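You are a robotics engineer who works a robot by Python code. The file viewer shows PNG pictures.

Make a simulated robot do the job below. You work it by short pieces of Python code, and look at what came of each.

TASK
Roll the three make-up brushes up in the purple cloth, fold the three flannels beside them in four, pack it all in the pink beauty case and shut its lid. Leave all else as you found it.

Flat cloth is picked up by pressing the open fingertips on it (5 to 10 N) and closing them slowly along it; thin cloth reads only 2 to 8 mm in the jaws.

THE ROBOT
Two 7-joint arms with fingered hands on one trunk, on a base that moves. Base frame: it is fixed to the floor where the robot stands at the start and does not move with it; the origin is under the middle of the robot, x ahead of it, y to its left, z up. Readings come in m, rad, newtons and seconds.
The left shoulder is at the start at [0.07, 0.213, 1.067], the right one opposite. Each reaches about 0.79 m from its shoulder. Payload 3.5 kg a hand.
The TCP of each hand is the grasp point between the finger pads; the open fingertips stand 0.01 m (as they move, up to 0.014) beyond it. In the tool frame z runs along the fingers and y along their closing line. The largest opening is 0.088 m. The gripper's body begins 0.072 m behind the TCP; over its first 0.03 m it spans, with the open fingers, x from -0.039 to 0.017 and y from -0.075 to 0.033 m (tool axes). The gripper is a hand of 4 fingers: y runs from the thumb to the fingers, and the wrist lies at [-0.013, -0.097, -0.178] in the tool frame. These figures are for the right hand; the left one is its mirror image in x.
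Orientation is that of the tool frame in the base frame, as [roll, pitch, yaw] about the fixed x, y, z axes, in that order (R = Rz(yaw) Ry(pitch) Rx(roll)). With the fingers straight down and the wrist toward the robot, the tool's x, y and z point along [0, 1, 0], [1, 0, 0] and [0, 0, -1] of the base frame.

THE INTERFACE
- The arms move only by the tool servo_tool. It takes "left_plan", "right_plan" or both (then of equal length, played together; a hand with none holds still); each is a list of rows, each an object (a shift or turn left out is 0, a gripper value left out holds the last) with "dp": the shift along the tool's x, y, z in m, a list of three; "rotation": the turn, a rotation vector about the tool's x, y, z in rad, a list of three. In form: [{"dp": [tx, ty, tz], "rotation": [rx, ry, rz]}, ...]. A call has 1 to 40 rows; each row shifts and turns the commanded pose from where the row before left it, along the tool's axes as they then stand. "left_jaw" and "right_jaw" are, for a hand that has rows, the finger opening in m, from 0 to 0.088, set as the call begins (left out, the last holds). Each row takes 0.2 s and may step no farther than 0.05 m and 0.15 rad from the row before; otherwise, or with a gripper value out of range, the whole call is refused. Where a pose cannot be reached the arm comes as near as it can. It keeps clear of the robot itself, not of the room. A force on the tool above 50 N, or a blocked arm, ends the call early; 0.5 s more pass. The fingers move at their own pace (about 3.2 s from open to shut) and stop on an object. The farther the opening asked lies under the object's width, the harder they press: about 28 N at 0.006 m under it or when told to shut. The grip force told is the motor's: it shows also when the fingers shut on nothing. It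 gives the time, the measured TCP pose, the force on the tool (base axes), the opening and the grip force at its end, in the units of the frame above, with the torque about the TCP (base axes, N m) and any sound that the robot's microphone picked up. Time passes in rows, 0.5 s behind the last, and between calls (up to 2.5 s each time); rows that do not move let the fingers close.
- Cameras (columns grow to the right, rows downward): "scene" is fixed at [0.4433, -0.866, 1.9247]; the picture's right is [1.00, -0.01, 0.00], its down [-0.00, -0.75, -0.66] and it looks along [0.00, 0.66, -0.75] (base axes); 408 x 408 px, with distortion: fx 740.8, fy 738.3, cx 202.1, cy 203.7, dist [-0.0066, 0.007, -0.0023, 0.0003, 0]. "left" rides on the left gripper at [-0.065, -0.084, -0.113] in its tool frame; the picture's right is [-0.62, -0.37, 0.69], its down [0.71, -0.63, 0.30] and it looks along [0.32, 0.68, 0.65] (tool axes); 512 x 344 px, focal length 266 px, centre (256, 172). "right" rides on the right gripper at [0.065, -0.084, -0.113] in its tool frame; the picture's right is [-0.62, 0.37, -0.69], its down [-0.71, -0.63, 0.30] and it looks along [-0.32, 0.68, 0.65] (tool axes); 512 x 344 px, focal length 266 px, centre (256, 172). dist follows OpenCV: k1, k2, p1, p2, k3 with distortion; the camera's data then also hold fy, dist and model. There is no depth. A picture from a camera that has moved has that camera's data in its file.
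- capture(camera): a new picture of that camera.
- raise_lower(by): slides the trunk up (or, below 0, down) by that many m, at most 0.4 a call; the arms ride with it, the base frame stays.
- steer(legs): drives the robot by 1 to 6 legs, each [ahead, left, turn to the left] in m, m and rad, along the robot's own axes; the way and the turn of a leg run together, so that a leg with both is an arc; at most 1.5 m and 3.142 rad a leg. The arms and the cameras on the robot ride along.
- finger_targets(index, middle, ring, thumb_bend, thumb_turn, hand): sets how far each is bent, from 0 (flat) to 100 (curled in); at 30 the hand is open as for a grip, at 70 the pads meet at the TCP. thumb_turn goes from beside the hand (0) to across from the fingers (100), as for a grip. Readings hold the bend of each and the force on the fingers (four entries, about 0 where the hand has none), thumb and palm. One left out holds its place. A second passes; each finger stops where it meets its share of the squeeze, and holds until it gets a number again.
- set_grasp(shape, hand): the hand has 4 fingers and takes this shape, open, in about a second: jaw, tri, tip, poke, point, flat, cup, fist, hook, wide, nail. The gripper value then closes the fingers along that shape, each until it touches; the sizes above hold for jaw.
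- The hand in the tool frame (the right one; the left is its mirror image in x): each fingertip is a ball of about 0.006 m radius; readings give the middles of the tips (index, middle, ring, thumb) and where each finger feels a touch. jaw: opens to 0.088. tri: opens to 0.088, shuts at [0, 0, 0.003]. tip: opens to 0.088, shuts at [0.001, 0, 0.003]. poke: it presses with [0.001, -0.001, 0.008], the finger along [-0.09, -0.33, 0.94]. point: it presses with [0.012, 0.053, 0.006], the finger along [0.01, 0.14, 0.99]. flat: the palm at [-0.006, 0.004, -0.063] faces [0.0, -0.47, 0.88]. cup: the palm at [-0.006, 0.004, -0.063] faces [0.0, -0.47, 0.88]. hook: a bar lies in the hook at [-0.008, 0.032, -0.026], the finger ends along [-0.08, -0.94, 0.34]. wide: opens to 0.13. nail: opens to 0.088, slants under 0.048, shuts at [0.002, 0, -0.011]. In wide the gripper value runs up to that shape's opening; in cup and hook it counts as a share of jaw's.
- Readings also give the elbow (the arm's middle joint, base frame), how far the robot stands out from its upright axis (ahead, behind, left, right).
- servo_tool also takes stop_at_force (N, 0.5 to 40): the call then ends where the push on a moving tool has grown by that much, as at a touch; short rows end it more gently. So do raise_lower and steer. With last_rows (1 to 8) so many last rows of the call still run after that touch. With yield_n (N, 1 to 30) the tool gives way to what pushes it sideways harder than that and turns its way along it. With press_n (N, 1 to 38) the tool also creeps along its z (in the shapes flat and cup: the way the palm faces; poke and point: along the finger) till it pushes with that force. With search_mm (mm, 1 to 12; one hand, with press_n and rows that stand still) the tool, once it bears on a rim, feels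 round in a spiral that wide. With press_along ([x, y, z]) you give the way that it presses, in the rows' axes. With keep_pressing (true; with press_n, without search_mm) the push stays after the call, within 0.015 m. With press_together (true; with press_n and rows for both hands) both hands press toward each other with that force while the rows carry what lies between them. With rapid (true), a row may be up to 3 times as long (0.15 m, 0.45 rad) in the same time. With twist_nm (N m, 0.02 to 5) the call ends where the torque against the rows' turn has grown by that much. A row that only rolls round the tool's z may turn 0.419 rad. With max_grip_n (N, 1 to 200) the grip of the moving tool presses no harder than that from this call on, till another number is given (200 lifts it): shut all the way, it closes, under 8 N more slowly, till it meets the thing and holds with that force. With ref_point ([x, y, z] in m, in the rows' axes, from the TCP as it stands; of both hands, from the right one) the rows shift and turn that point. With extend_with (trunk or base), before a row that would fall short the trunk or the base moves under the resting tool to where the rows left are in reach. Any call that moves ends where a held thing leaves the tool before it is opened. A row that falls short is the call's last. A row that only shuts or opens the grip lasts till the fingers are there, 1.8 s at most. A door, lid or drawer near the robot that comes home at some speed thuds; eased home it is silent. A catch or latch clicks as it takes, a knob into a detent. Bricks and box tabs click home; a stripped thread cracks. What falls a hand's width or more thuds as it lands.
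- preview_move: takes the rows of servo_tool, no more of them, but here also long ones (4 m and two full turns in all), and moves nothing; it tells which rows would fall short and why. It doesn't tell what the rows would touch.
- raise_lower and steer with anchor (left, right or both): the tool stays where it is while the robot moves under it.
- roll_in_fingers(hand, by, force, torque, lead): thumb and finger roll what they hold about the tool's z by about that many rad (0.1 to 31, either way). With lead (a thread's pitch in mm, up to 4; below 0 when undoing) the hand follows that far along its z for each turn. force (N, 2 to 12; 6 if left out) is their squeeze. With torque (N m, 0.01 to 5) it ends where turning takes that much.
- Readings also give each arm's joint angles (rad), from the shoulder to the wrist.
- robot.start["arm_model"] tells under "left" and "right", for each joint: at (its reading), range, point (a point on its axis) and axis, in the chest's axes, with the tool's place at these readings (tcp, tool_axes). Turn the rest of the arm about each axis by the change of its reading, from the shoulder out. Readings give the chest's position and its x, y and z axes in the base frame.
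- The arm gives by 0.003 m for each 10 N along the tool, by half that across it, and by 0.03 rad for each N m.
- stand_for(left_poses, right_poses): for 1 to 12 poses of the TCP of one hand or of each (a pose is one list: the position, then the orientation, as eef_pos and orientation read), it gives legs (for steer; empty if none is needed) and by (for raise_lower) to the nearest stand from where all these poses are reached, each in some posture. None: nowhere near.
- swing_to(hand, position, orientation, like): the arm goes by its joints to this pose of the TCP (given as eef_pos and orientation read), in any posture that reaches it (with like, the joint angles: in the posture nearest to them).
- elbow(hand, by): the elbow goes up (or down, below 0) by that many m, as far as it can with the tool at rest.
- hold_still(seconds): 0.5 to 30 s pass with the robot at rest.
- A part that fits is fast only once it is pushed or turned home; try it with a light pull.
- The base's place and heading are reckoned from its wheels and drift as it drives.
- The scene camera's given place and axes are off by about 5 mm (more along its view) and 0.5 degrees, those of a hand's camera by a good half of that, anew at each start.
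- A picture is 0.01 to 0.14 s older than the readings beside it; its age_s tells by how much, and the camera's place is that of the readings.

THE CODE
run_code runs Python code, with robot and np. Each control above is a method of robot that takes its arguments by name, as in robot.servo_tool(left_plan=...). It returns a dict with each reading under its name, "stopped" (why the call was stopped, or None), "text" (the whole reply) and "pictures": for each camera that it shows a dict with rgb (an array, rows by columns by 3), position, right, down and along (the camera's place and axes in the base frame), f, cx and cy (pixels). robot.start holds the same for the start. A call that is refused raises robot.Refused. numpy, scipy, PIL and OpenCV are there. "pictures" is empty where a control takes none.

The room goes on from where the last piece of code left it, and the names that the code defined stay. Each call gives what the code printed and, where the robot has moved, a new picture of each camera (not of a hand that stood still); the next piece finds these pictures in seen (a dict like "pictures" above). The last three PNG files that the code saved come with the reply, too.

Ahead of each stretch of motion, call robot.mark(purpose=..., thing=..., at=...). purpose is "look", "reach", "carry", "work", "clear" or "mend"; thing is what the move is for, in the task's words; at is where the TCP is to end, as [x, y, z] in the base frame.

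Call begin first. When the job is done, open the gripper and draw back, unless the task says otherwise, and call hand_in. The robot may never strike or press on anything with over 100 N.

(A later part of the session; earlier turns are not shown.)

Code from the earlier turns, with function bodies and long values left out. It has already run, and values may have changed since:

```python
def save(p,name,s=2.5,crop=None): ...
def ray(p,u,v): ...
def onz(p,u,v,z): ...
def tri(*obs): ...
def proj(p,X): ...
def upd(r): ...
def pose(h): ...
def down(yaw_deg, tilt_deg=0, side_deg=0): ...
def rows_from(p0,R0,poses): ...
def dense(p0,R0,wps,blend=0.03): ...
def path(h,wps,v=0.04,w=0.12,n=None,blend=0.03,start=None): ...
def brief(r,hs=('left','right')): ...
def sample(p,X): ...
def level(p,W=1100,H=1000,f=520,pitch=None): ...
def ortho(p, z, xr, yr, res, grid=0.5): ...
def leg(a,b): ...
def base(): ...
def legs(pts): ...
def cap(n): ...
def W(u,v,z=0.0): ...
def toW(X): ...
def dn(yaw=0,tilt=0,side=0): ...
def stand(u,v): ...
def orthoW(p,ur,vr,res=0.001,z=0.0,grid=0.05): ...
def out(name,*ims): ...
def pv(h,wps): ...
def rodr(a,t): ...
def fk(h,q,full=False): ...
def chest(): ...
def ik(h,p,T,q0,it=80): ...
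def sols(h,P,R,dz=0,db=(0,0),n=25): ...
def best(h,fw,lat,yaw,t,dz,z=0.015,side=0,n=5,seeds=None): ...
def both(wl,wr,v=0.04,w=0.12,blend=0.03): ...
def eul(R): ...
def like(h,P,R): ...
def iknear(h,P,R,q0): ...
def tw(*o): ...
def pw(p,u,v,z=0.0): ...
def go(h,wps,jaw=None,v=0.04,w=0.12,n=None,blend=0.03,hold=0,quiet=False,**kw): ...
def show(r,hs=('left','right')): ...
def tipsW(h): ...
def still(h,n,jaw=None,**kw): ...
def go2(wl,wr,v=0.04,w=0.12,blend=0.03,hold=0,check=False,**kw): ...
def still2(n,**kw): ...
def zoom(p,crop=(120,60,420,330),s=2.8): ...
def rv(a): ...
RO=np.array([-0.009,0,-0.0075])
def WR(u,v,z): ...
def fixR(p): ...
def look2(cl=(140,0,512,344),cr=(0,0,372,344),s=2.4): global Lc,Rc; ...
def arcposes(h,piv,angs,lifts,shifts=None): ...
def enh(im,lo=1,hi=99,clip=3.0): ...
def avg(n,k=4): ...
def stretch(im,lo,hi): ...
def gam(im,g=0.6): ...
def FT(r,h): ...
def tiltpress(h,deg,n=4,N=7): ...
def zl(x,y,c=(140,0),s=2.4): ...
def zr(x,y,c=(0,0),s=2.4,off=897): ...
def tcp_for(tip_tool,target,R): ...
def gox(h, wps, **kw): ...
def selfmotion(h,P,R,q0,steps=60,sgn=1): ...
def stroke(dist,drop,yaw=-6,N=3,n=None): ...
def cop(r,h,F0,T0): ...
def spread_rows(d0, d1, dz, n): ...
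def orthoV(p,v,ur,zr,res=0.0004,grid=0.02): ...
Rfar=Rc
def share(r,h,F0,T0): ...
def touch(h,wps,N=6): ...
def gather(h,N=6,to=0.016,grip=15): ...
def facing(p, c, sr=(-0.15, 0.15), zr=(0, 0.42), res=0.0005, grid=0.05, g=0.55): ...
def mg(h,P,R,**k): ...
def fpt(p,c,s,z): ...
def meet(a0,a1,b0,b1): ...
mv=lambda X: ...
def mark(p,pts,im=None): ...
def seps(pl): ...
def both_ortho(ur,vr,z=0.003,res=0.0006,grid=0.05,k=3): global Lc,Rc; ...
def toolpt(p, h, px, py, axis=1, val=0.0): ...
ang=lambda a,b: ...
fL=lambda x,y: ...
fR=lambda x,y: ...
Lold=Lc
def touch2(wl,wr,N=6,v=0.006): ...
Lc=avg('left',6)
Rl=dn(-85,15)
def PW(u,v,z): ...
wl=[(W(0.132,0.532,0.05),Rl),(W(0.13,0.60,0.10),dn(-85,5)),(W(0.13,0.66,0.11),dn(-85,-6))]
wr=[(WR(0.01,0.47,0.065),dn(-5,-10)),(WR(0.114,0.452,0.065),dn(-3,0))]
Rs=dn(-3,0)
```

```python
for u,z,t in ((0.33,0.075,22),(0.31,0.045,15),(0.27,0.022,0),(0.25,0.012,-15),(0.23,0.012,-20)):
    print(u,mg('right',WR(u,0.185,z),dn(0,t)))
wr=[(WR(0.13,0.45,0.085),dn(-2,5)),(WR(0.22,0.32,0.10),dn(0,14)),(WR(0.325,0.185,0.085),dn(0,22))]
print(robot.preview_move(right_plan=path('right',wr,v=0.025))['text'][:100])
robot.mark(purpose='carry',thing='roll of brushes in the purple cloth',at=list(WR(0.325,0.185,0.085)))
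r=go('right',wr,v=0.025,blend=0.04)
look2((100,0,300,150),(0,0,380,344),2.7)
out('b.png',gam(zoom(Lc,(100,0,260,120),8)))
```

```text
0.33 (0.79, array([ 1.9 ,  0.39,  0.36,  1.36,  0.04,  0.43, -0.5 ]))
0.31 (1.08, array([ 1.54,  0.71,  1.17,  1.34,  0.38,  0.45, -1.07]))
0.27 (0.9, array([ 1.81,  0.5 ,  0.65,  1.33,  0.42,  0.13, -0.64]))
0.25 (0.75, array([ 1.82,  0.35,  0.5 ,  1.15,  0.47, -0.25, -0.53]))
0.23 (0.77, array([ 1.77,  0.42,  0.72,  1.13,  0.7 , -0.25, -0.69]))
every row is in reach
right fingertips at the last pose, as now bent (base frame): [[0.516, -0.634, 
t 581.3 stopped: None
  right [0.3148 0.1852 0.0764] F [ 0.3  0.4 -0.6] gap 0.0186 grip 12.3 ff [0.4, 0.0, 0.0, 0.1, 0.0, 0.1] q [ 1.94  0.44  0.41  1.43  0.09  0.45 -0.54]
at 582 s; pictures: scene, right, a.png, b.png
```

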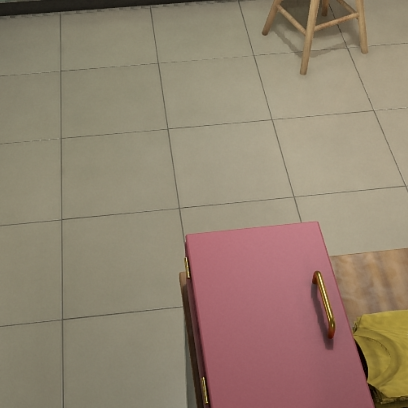

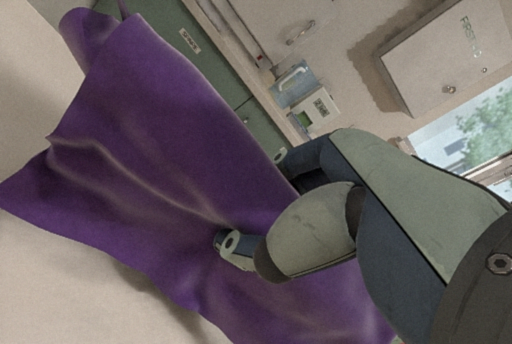

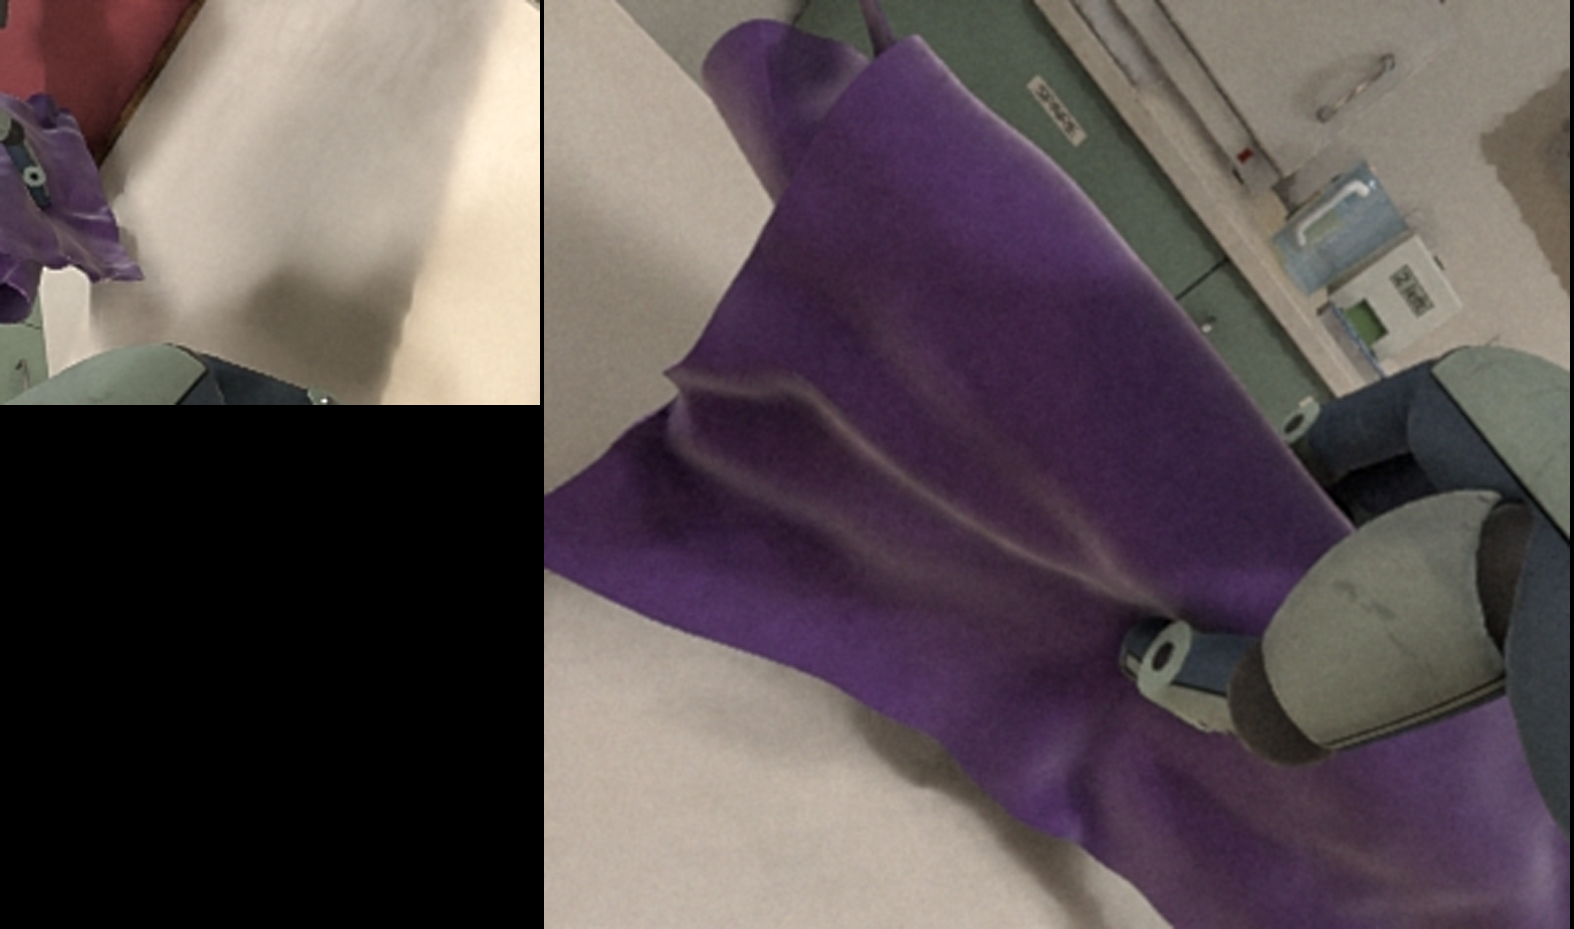

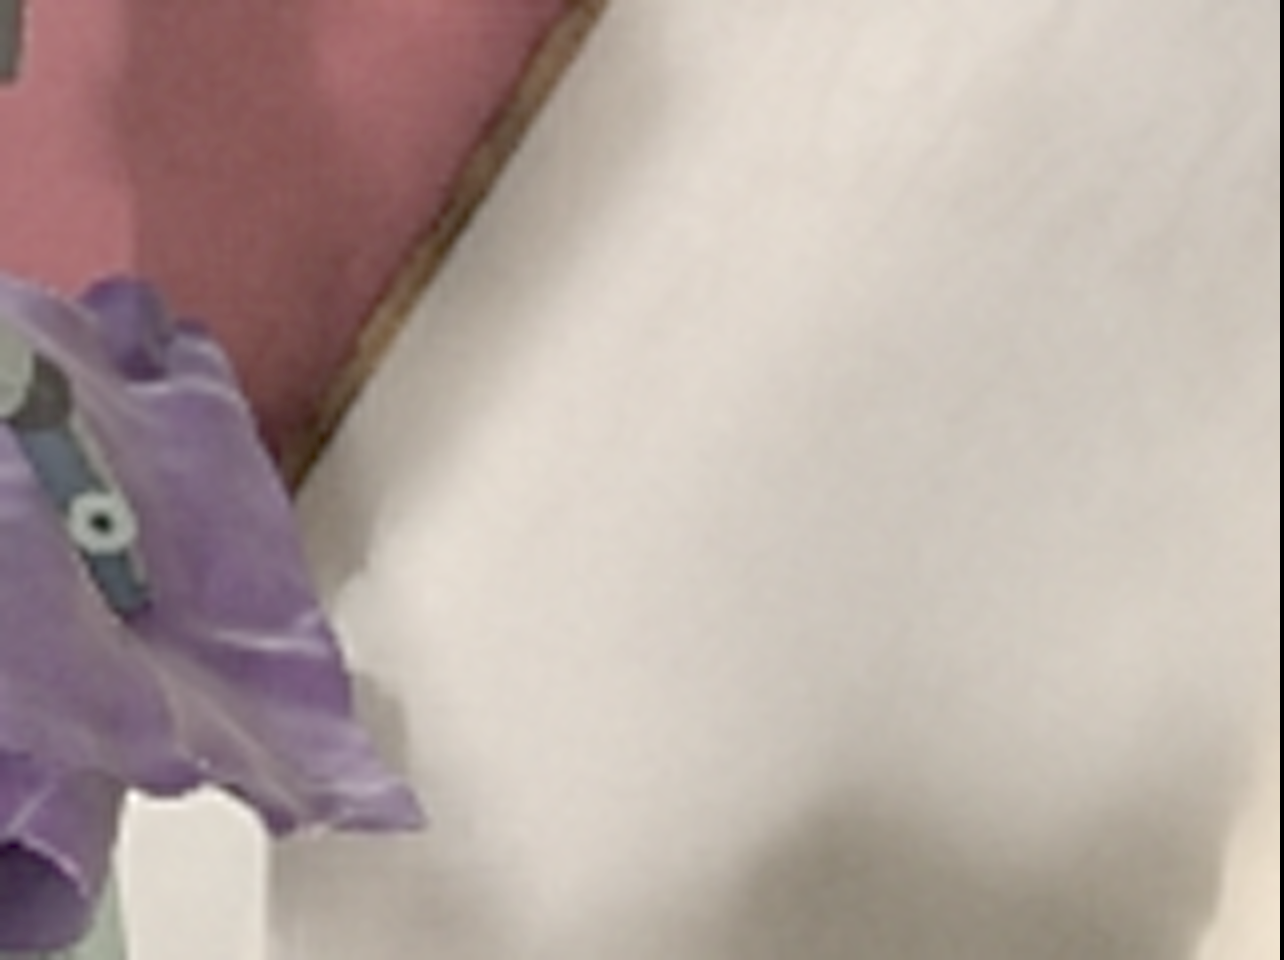

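```python
Lc=avg('left',5);Rc=avg('right',3)
out('a.png',orthoV(Lc,0.185,(0.22,0.40),(-0.01,0.16),0.0002),orthoV(Lc,0.29,(0.22,0.40),(-0.01,0.16),0.0002))
print(tw((Lc,100+425/8,827/8),(Rc,-2,207)), tw((Lc,100+340/8,620/8),(Rc,(1075-544)/2.7,838/2.7)))
```

```text
(array([0.2885, 0.2712, 0.026 ]), [0.0018, 0.0018]) (array([0.303 , 0.1585, 0.0271]), [0.0012, 0.0012])
at 585 s; pictures: a.png
```

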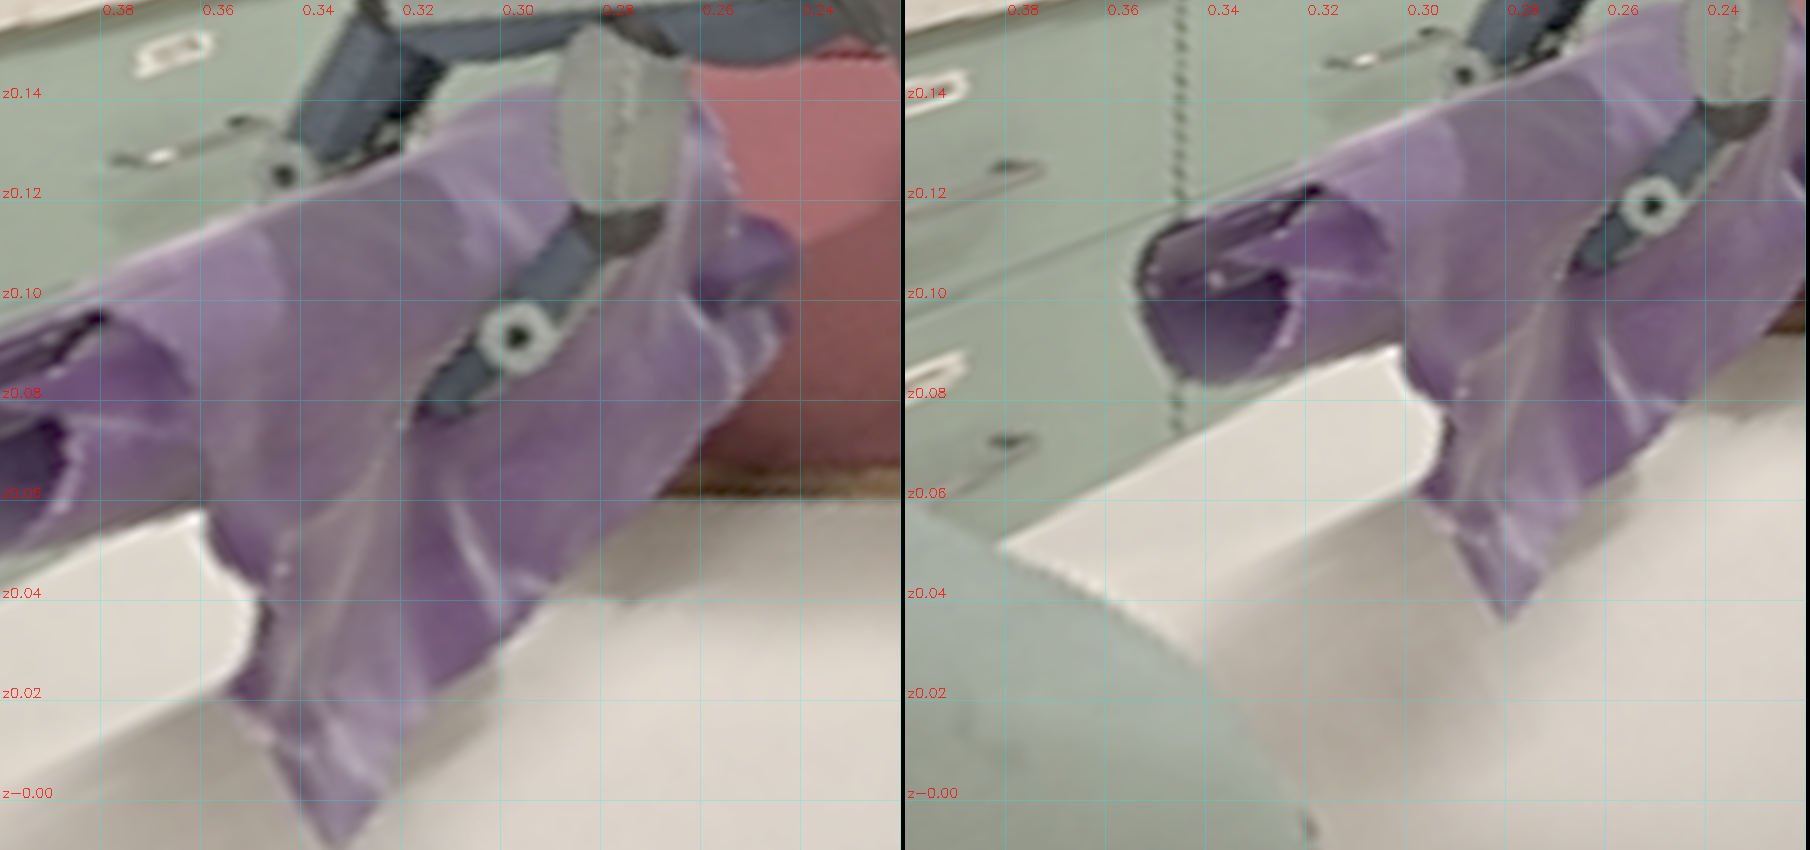

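```python
robot.mark(purpose='work',thing='roll of brushes in the purple cloth (wind the end under)',at=list(WR(0.25,0.185,0.012)))
wr=[(WR(0.345,0.185,0.078),dn(0,56))]
print(robot.preview_move(right_plan=path('right',wr,v=0.02,w=0.1))['text'][:100])
r=go('right',wr,v=0.02,w=0.1)
Lc=avg('left',5);Rc=avg('right',3)
out('a.png',orthoV(Lc,0.185,(0.24,0.42),(-0.01,0.16),0.0002),orthoV(Lc,0.28,(0.24,0.42),(-0.01,0.16),0.0002))
```

```text
every row is in reach
right fingertips at the last pose, as now bent (base frame): [[0.499, -0.636, 
t 587.5 stopped: None
  right [0.3356 0.1848 0.0706] F [ 0.4  0.1 -0.7] gap 0.0181 grip 11.6 ff [0.5, 0.0, 0.1, 0.1, 0.0, 0.0] q [ 1.62  0.3   0.12  1.22 -0.68  1.09 -0.74]
at 589 s; pictures: scene, right, a.png
```

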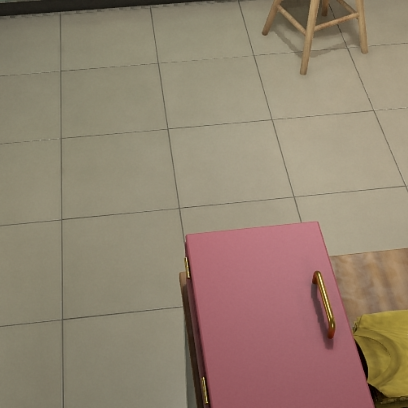

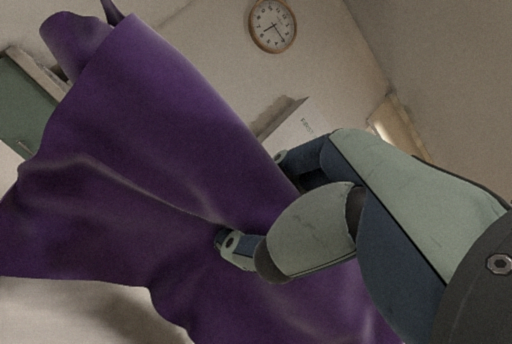

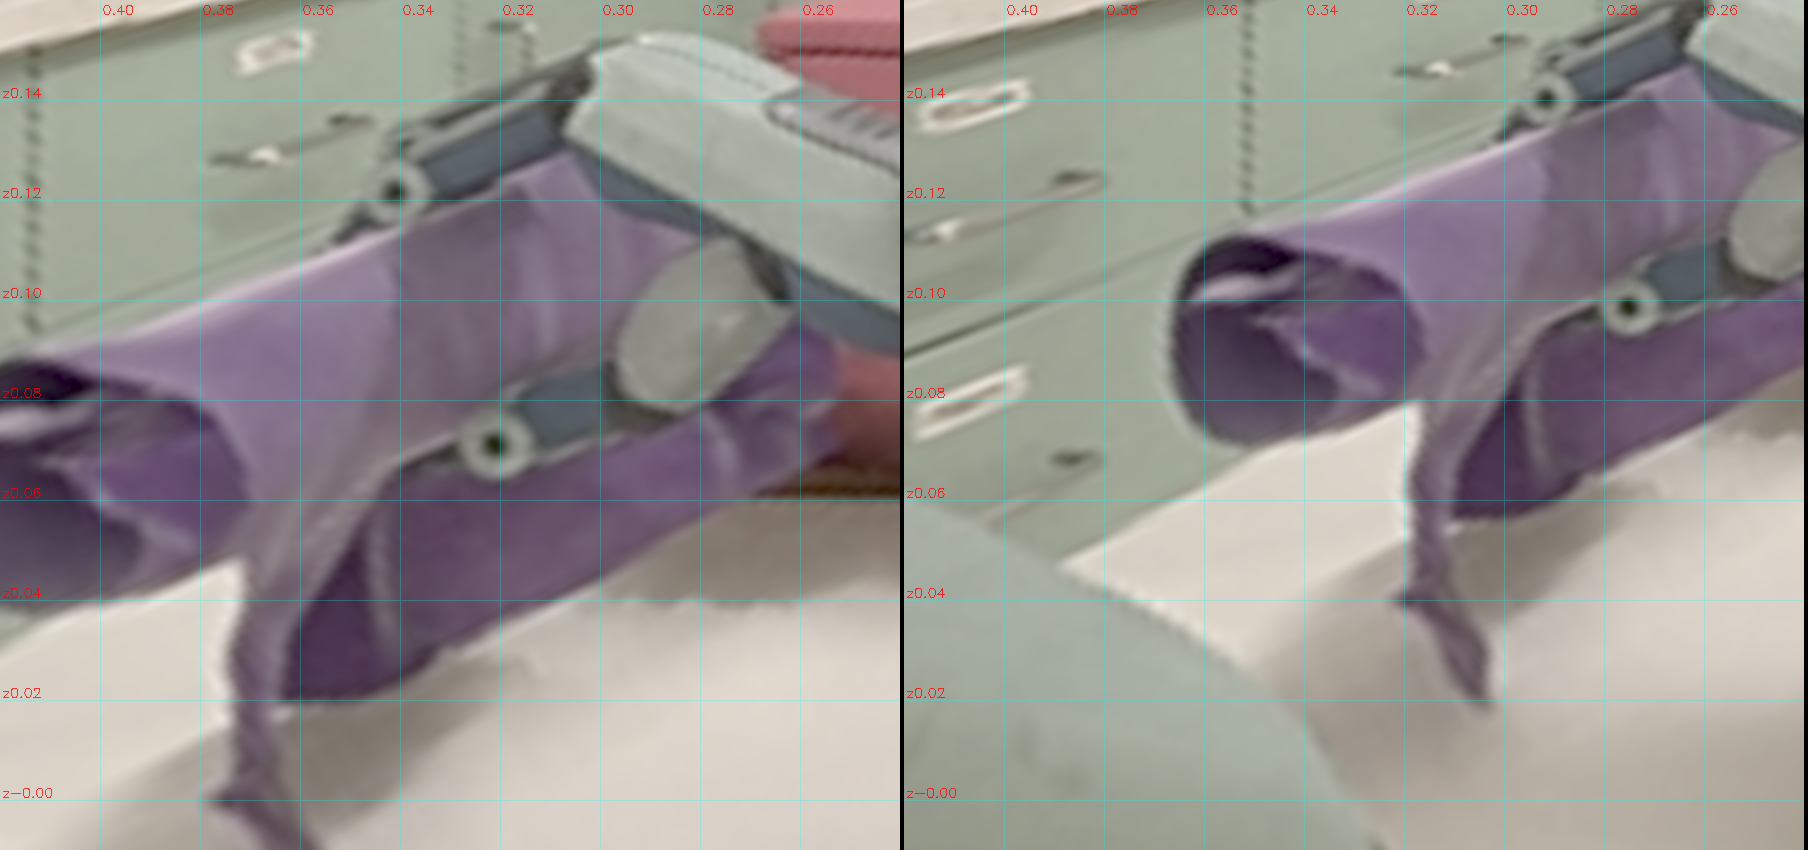

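```python
wr=[(WR(0.340,0.185,0.060),dn(0,56)),(WR(0.318,0.185,0.047),dn(0,54)),(WR(0.288,0.185,0.034),dn(0,42))]
print(robot.preview_move(right_plan=path('right',wr,v=0.012,w=0.08))['text'][:100])
r=go('right',wr,v=0.012,w=0.08,blend=0.01)
Lc=avg('left',5);Rc=avg('right',3)
out('a.png',orthoV(Lc,0.185,(0.20,0.38),(-0.04,0.12),0.0002),orthoV(Lc,0.28,(0.20,0.38),(-0.04,0.12),0.0002))
```

```text
every row is in reach
right fingertips at the last pose, as now bent (base frame): [[0.553, -0.63, 0
t 593.5 stopped: None
  right [0.2791 0.1854 0.0269] F [ 1.   0.5 -0.9] gap 0.0178 grip 12.0 ff [0.5, 0.1, 0.1, 0.1, 0.0, 0.1] q [ 1.71  0.38  0.16  1.5  -0.59  1.02 -0.8 ]
at 594 s; pictures: scene, right, a.png
```

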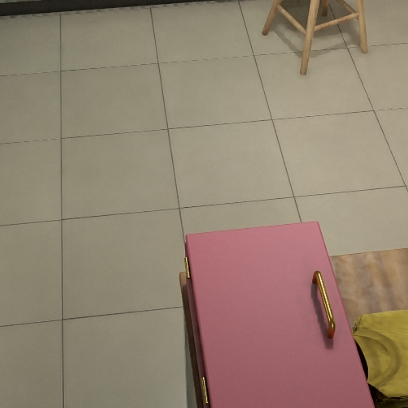

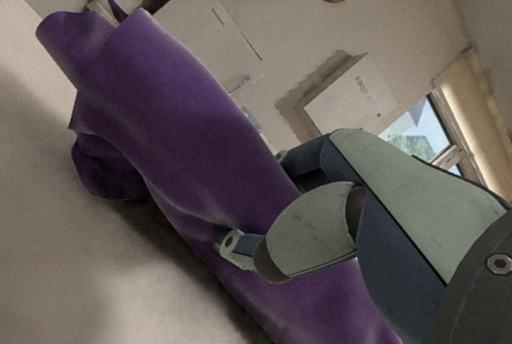

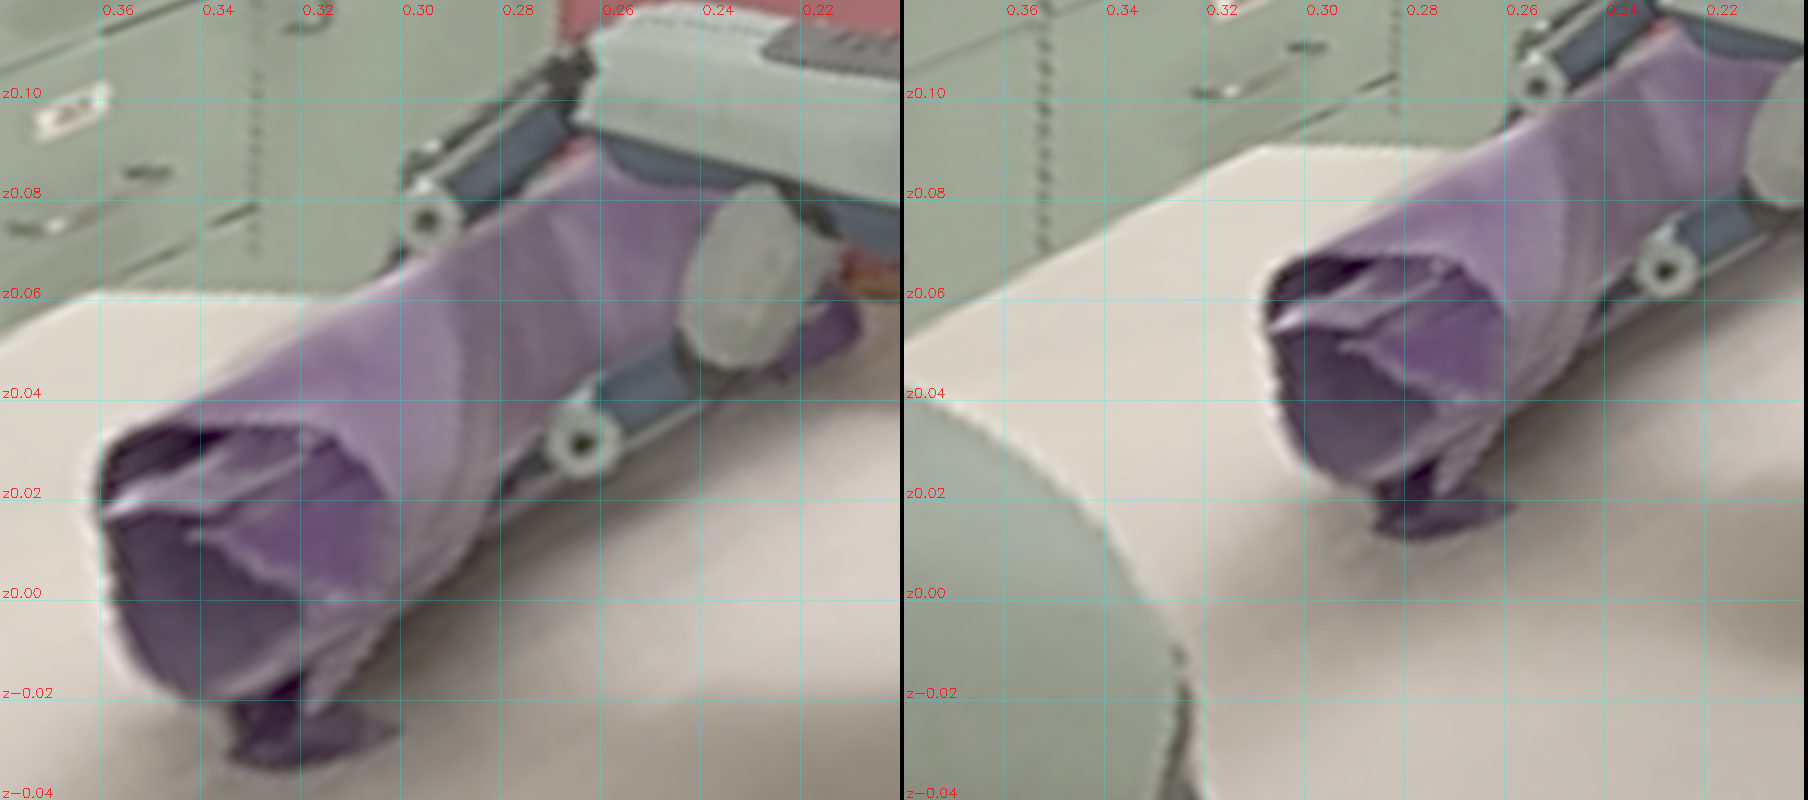

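```python
print(toW(pose('right')[0])-RO)
wr=[(WR(0.268,0.185,0.022),dn(0,22)),(WR(0.252,0.185,0.014),dn(0,0)),(WR(0.243,0.185,0.0125),dn(0,-16))]
print(robot.preview_move(right_plan=path('right',wr,v=0.012,w=0.1))['text'][:100])
r=go('right',wr,v=0.012,w=0.1,blend=0.01,stop_at_force=4)
print((tipsW('right')-RO).round(4))
Lc=avg('left',5);Rc=avg('right',3)
out('a.png',orthoV(Lc,0.185,(0.17,0.35),(-0.04,0.12),0.0002),orthoV(Lc,0.28,(0.17,0.35),(-0.04,0.12),0.0002))
```

```text
[0.2881 0.1854 0.0344]
every row is in reach
right fingertips at the last pose, as now bent (base frame): [[0.597, -0.624, 
t 596.7 stopped: None
  right [0.2345 0.185  0.0058] F [ 0.7  0.4 -0.9] gap 0.017 grip 12.0 ff [0.4, 0.0, 0.1, 0.0, 0.0, 0.0] q [ 1.87  0.32  0.41  1.22  0.4  -0.26 -0.45]
[[0.2539 0.1904 0.0075]
 [0.2528 0.1765 0.0077]
 [0.2536 0.1619 0.0108]
 [0.2293 0.185  0.0151]]
at 597 s; pictures: scene, right, a.png
```

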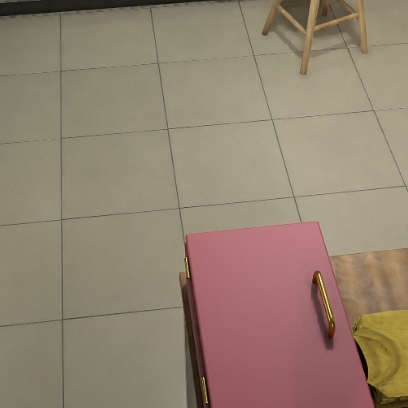

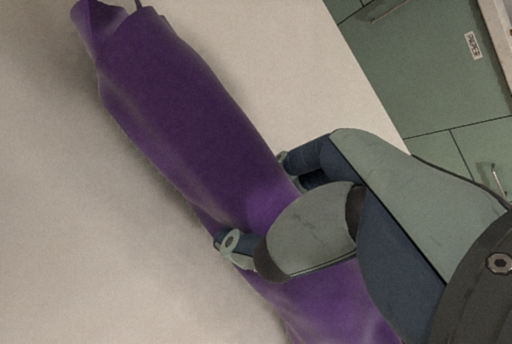

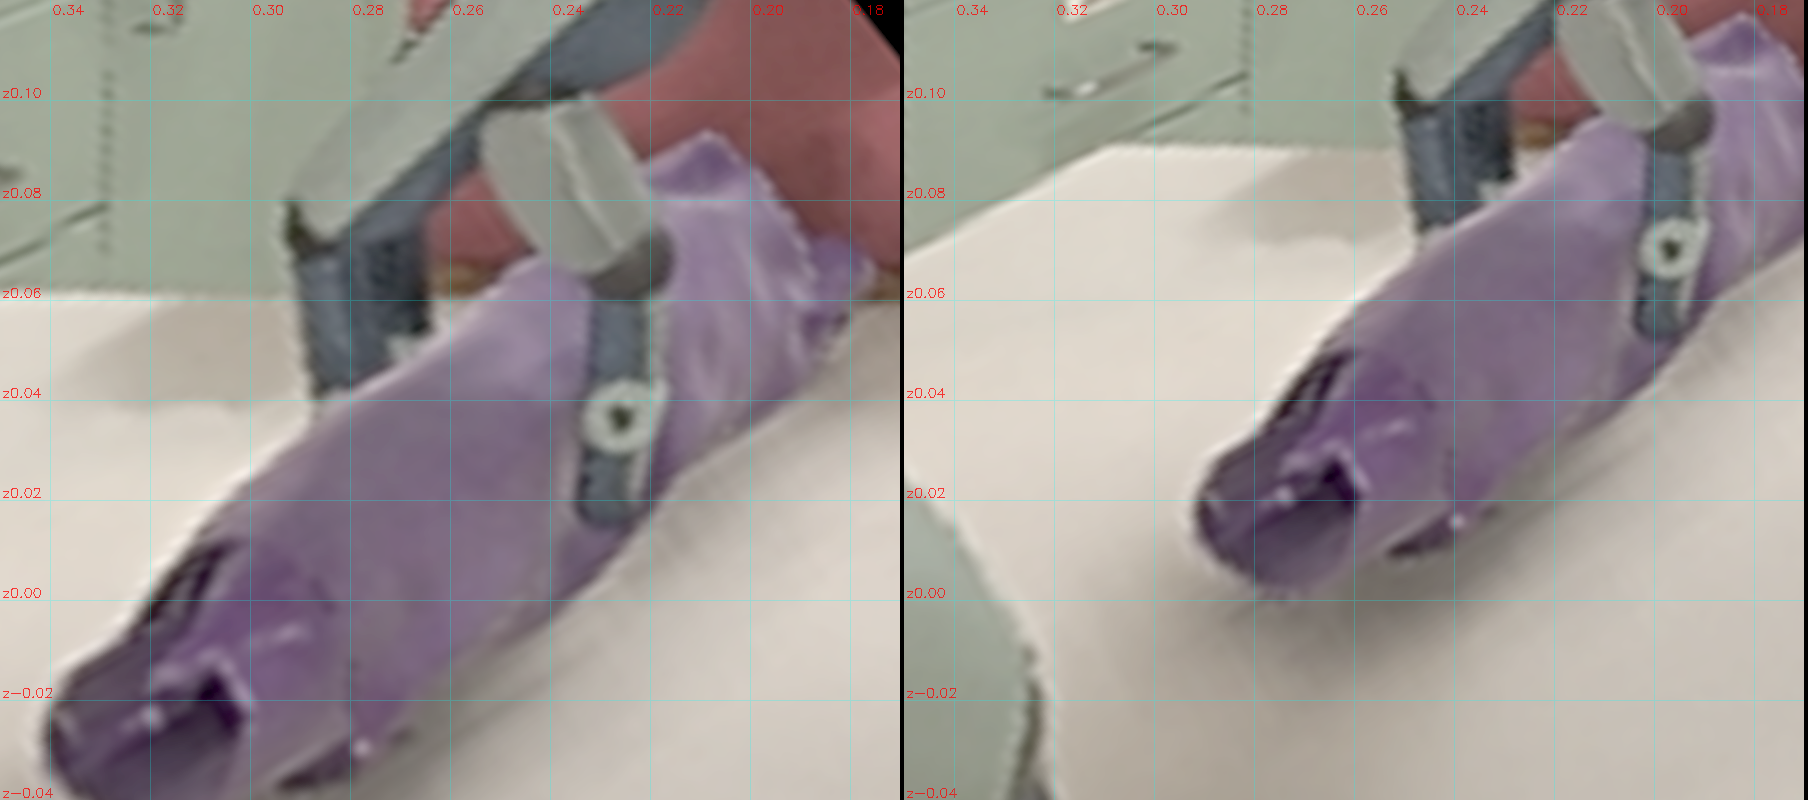

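```python
robot.mark(purpose='clear',thing='roll of brushes in the purple cloth',at=list(WR(0.24,0.21,0.10)))
wr=[(WR(0.252,0.185,0.0135),dn(0,-11)),(WR(0.262,0.185,0.015),dn(0,-6))]
r=gox('right',wr,n=9,jaw=0.07,blend=0.005)
print((tipsW('right')-RO).round(4))
Lc=avg('left',5);Rc=avg('right',3)
out('a.png',orthoV(Lc,0.185,(0.17,0.35),(-0.04,0.12),0.0002),orthoV(Lc,0.28,(0.17,0.35),(-0.04,0.12),0.0002))
```

```text
t 599.0 stopped: None
  right [0.253  0.1842 0.0069] F [0.3 0.3 0.3] gap 0.0699 grip 0.0 ff [0.0, 0.0, 0.1, 0.1, 0.0, 0.1] q [ 1.88  0.36  0.41  1.3   0.32 -0.04 -0.46]
[[0.3026 0.1896 0.0066]
 [0.302  0.1753 0.0072]
 [0.3026 0.1606 0.0101]
 [0.2202 0.1845 0.0167]]
at 599 s; pictures: scene, right, a.png
```

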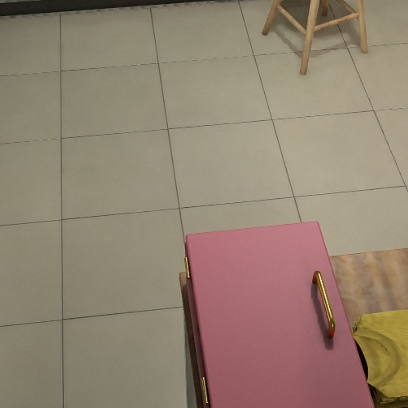

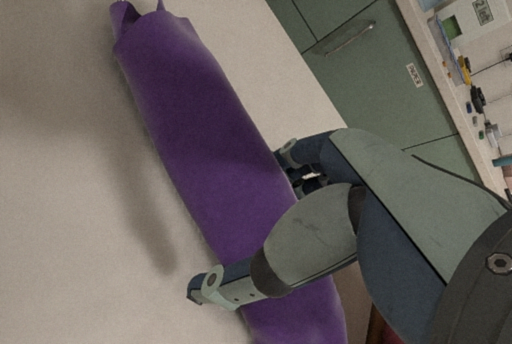

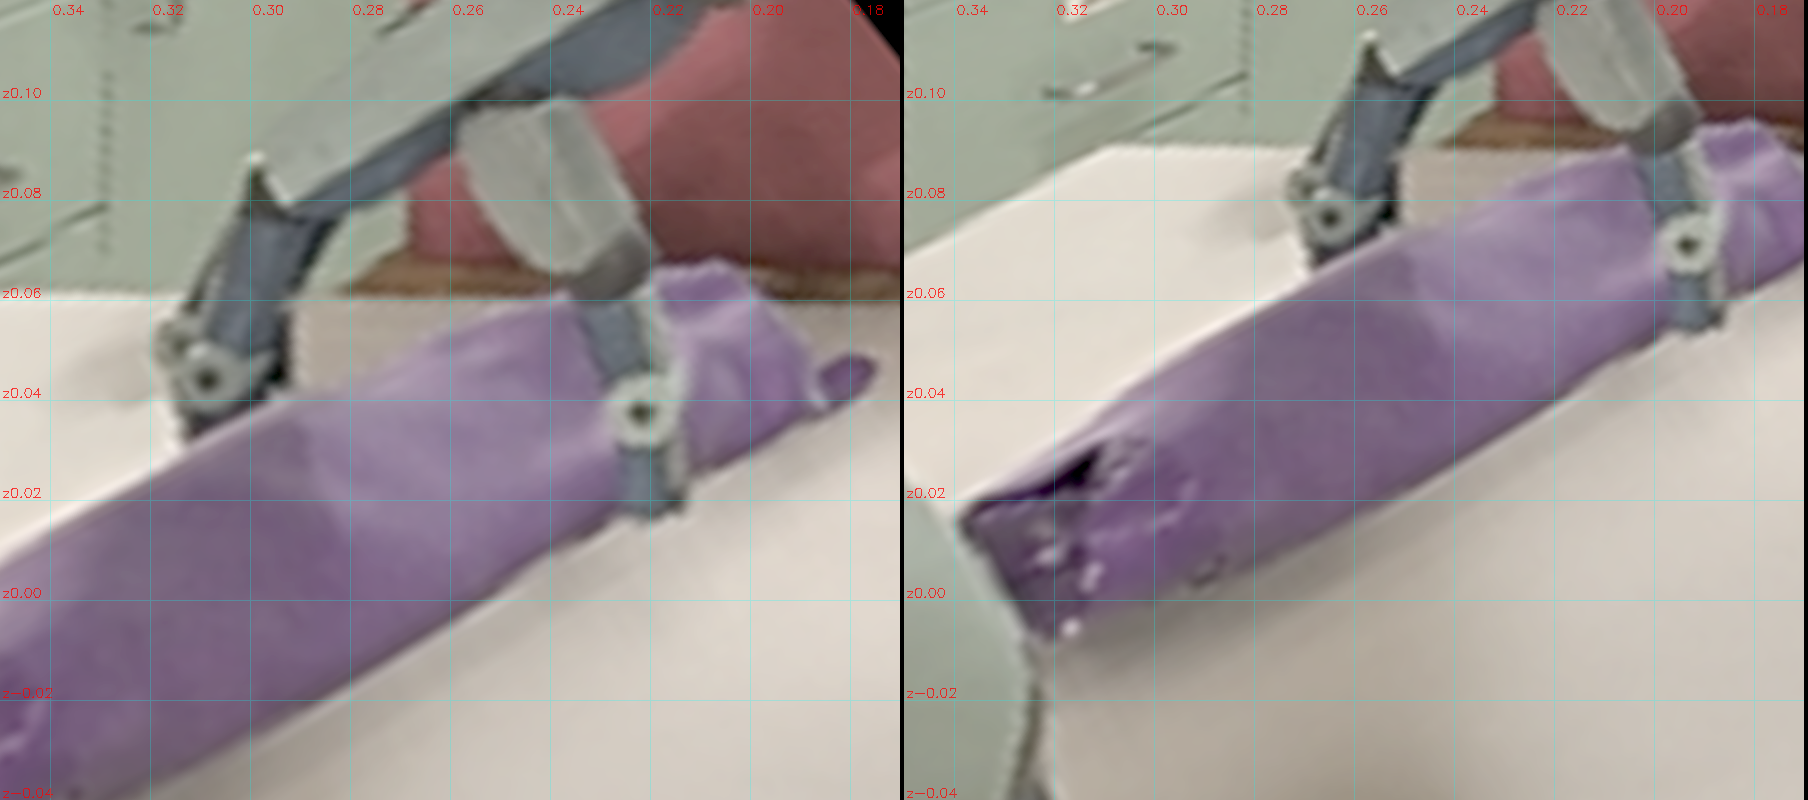

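```python
wr=[(WR(0.264,0.185,0.05),dn(0,-5)),(WR(0.275,0.20,0.14),dn(5,-5))]
r=gox('right',wr,v=0.025,jaw=0.074)
Rc=avg('right',4);Lc=avg('left',4)
out('a.png',gam(zoom(Rc,(0,0,512,344),2)),gam(orthoW(Rc,(0.17,0.40),(0.0,0.36),0.0005,0.015)))
```

```text
t 601.0 stopped: None
  right [0.2659 0.2011 0.1327] F [ 0.2  0.2 -0.1] gap 0.0737 grip 0.0 ff [0.1, 0.0, 0.0, 0.0, 0.1, 0.0] q [ 2.15  0.36  0.44  1.36  0.42 -0.23 -0.51]
at 601 s; pictures: scene, right, a.png
```

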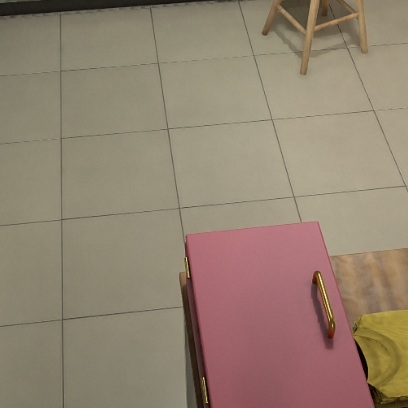

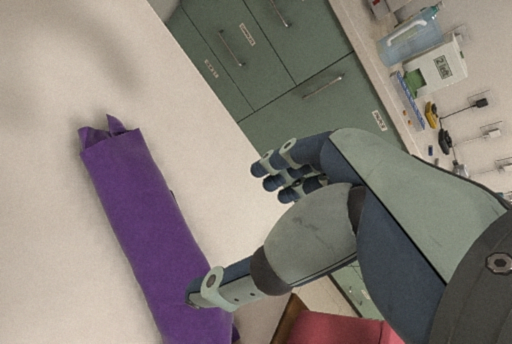

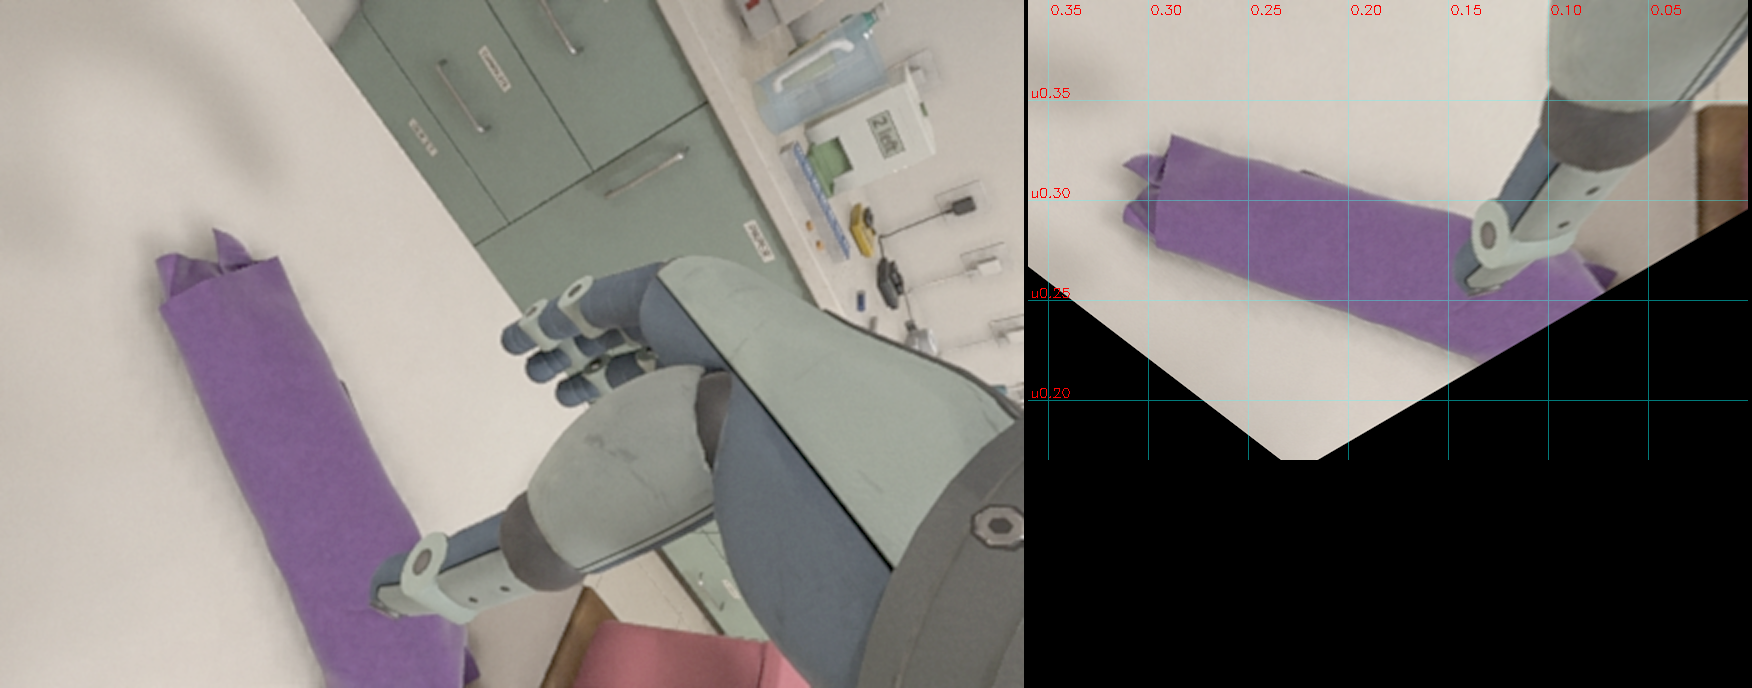

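```python
out('a.png',gam(zoom(Lc,(220,170,512,344),5)))
print(toW(Lold['position']),toW(Lc['position']),toW(Rfar['position']))
out('b.png',gam(orthoW(Lc,(0.03,0.33),(0.58,0.9),0.0005,0.03)),gam(orthoW(Lold,(0.03,0.33),(0.58,0.9),0.0005,0.03)))
out('c.png',gam(zoom(Rfar,(0,0,512,344),3)))
```

```text
[0.0642 0.7512 0.2495] [0.0599 0.7257 0.2281] [0.0178 0.1736 0.122 ]
at 601 s; pictures: a.png, b.png, c.png
```

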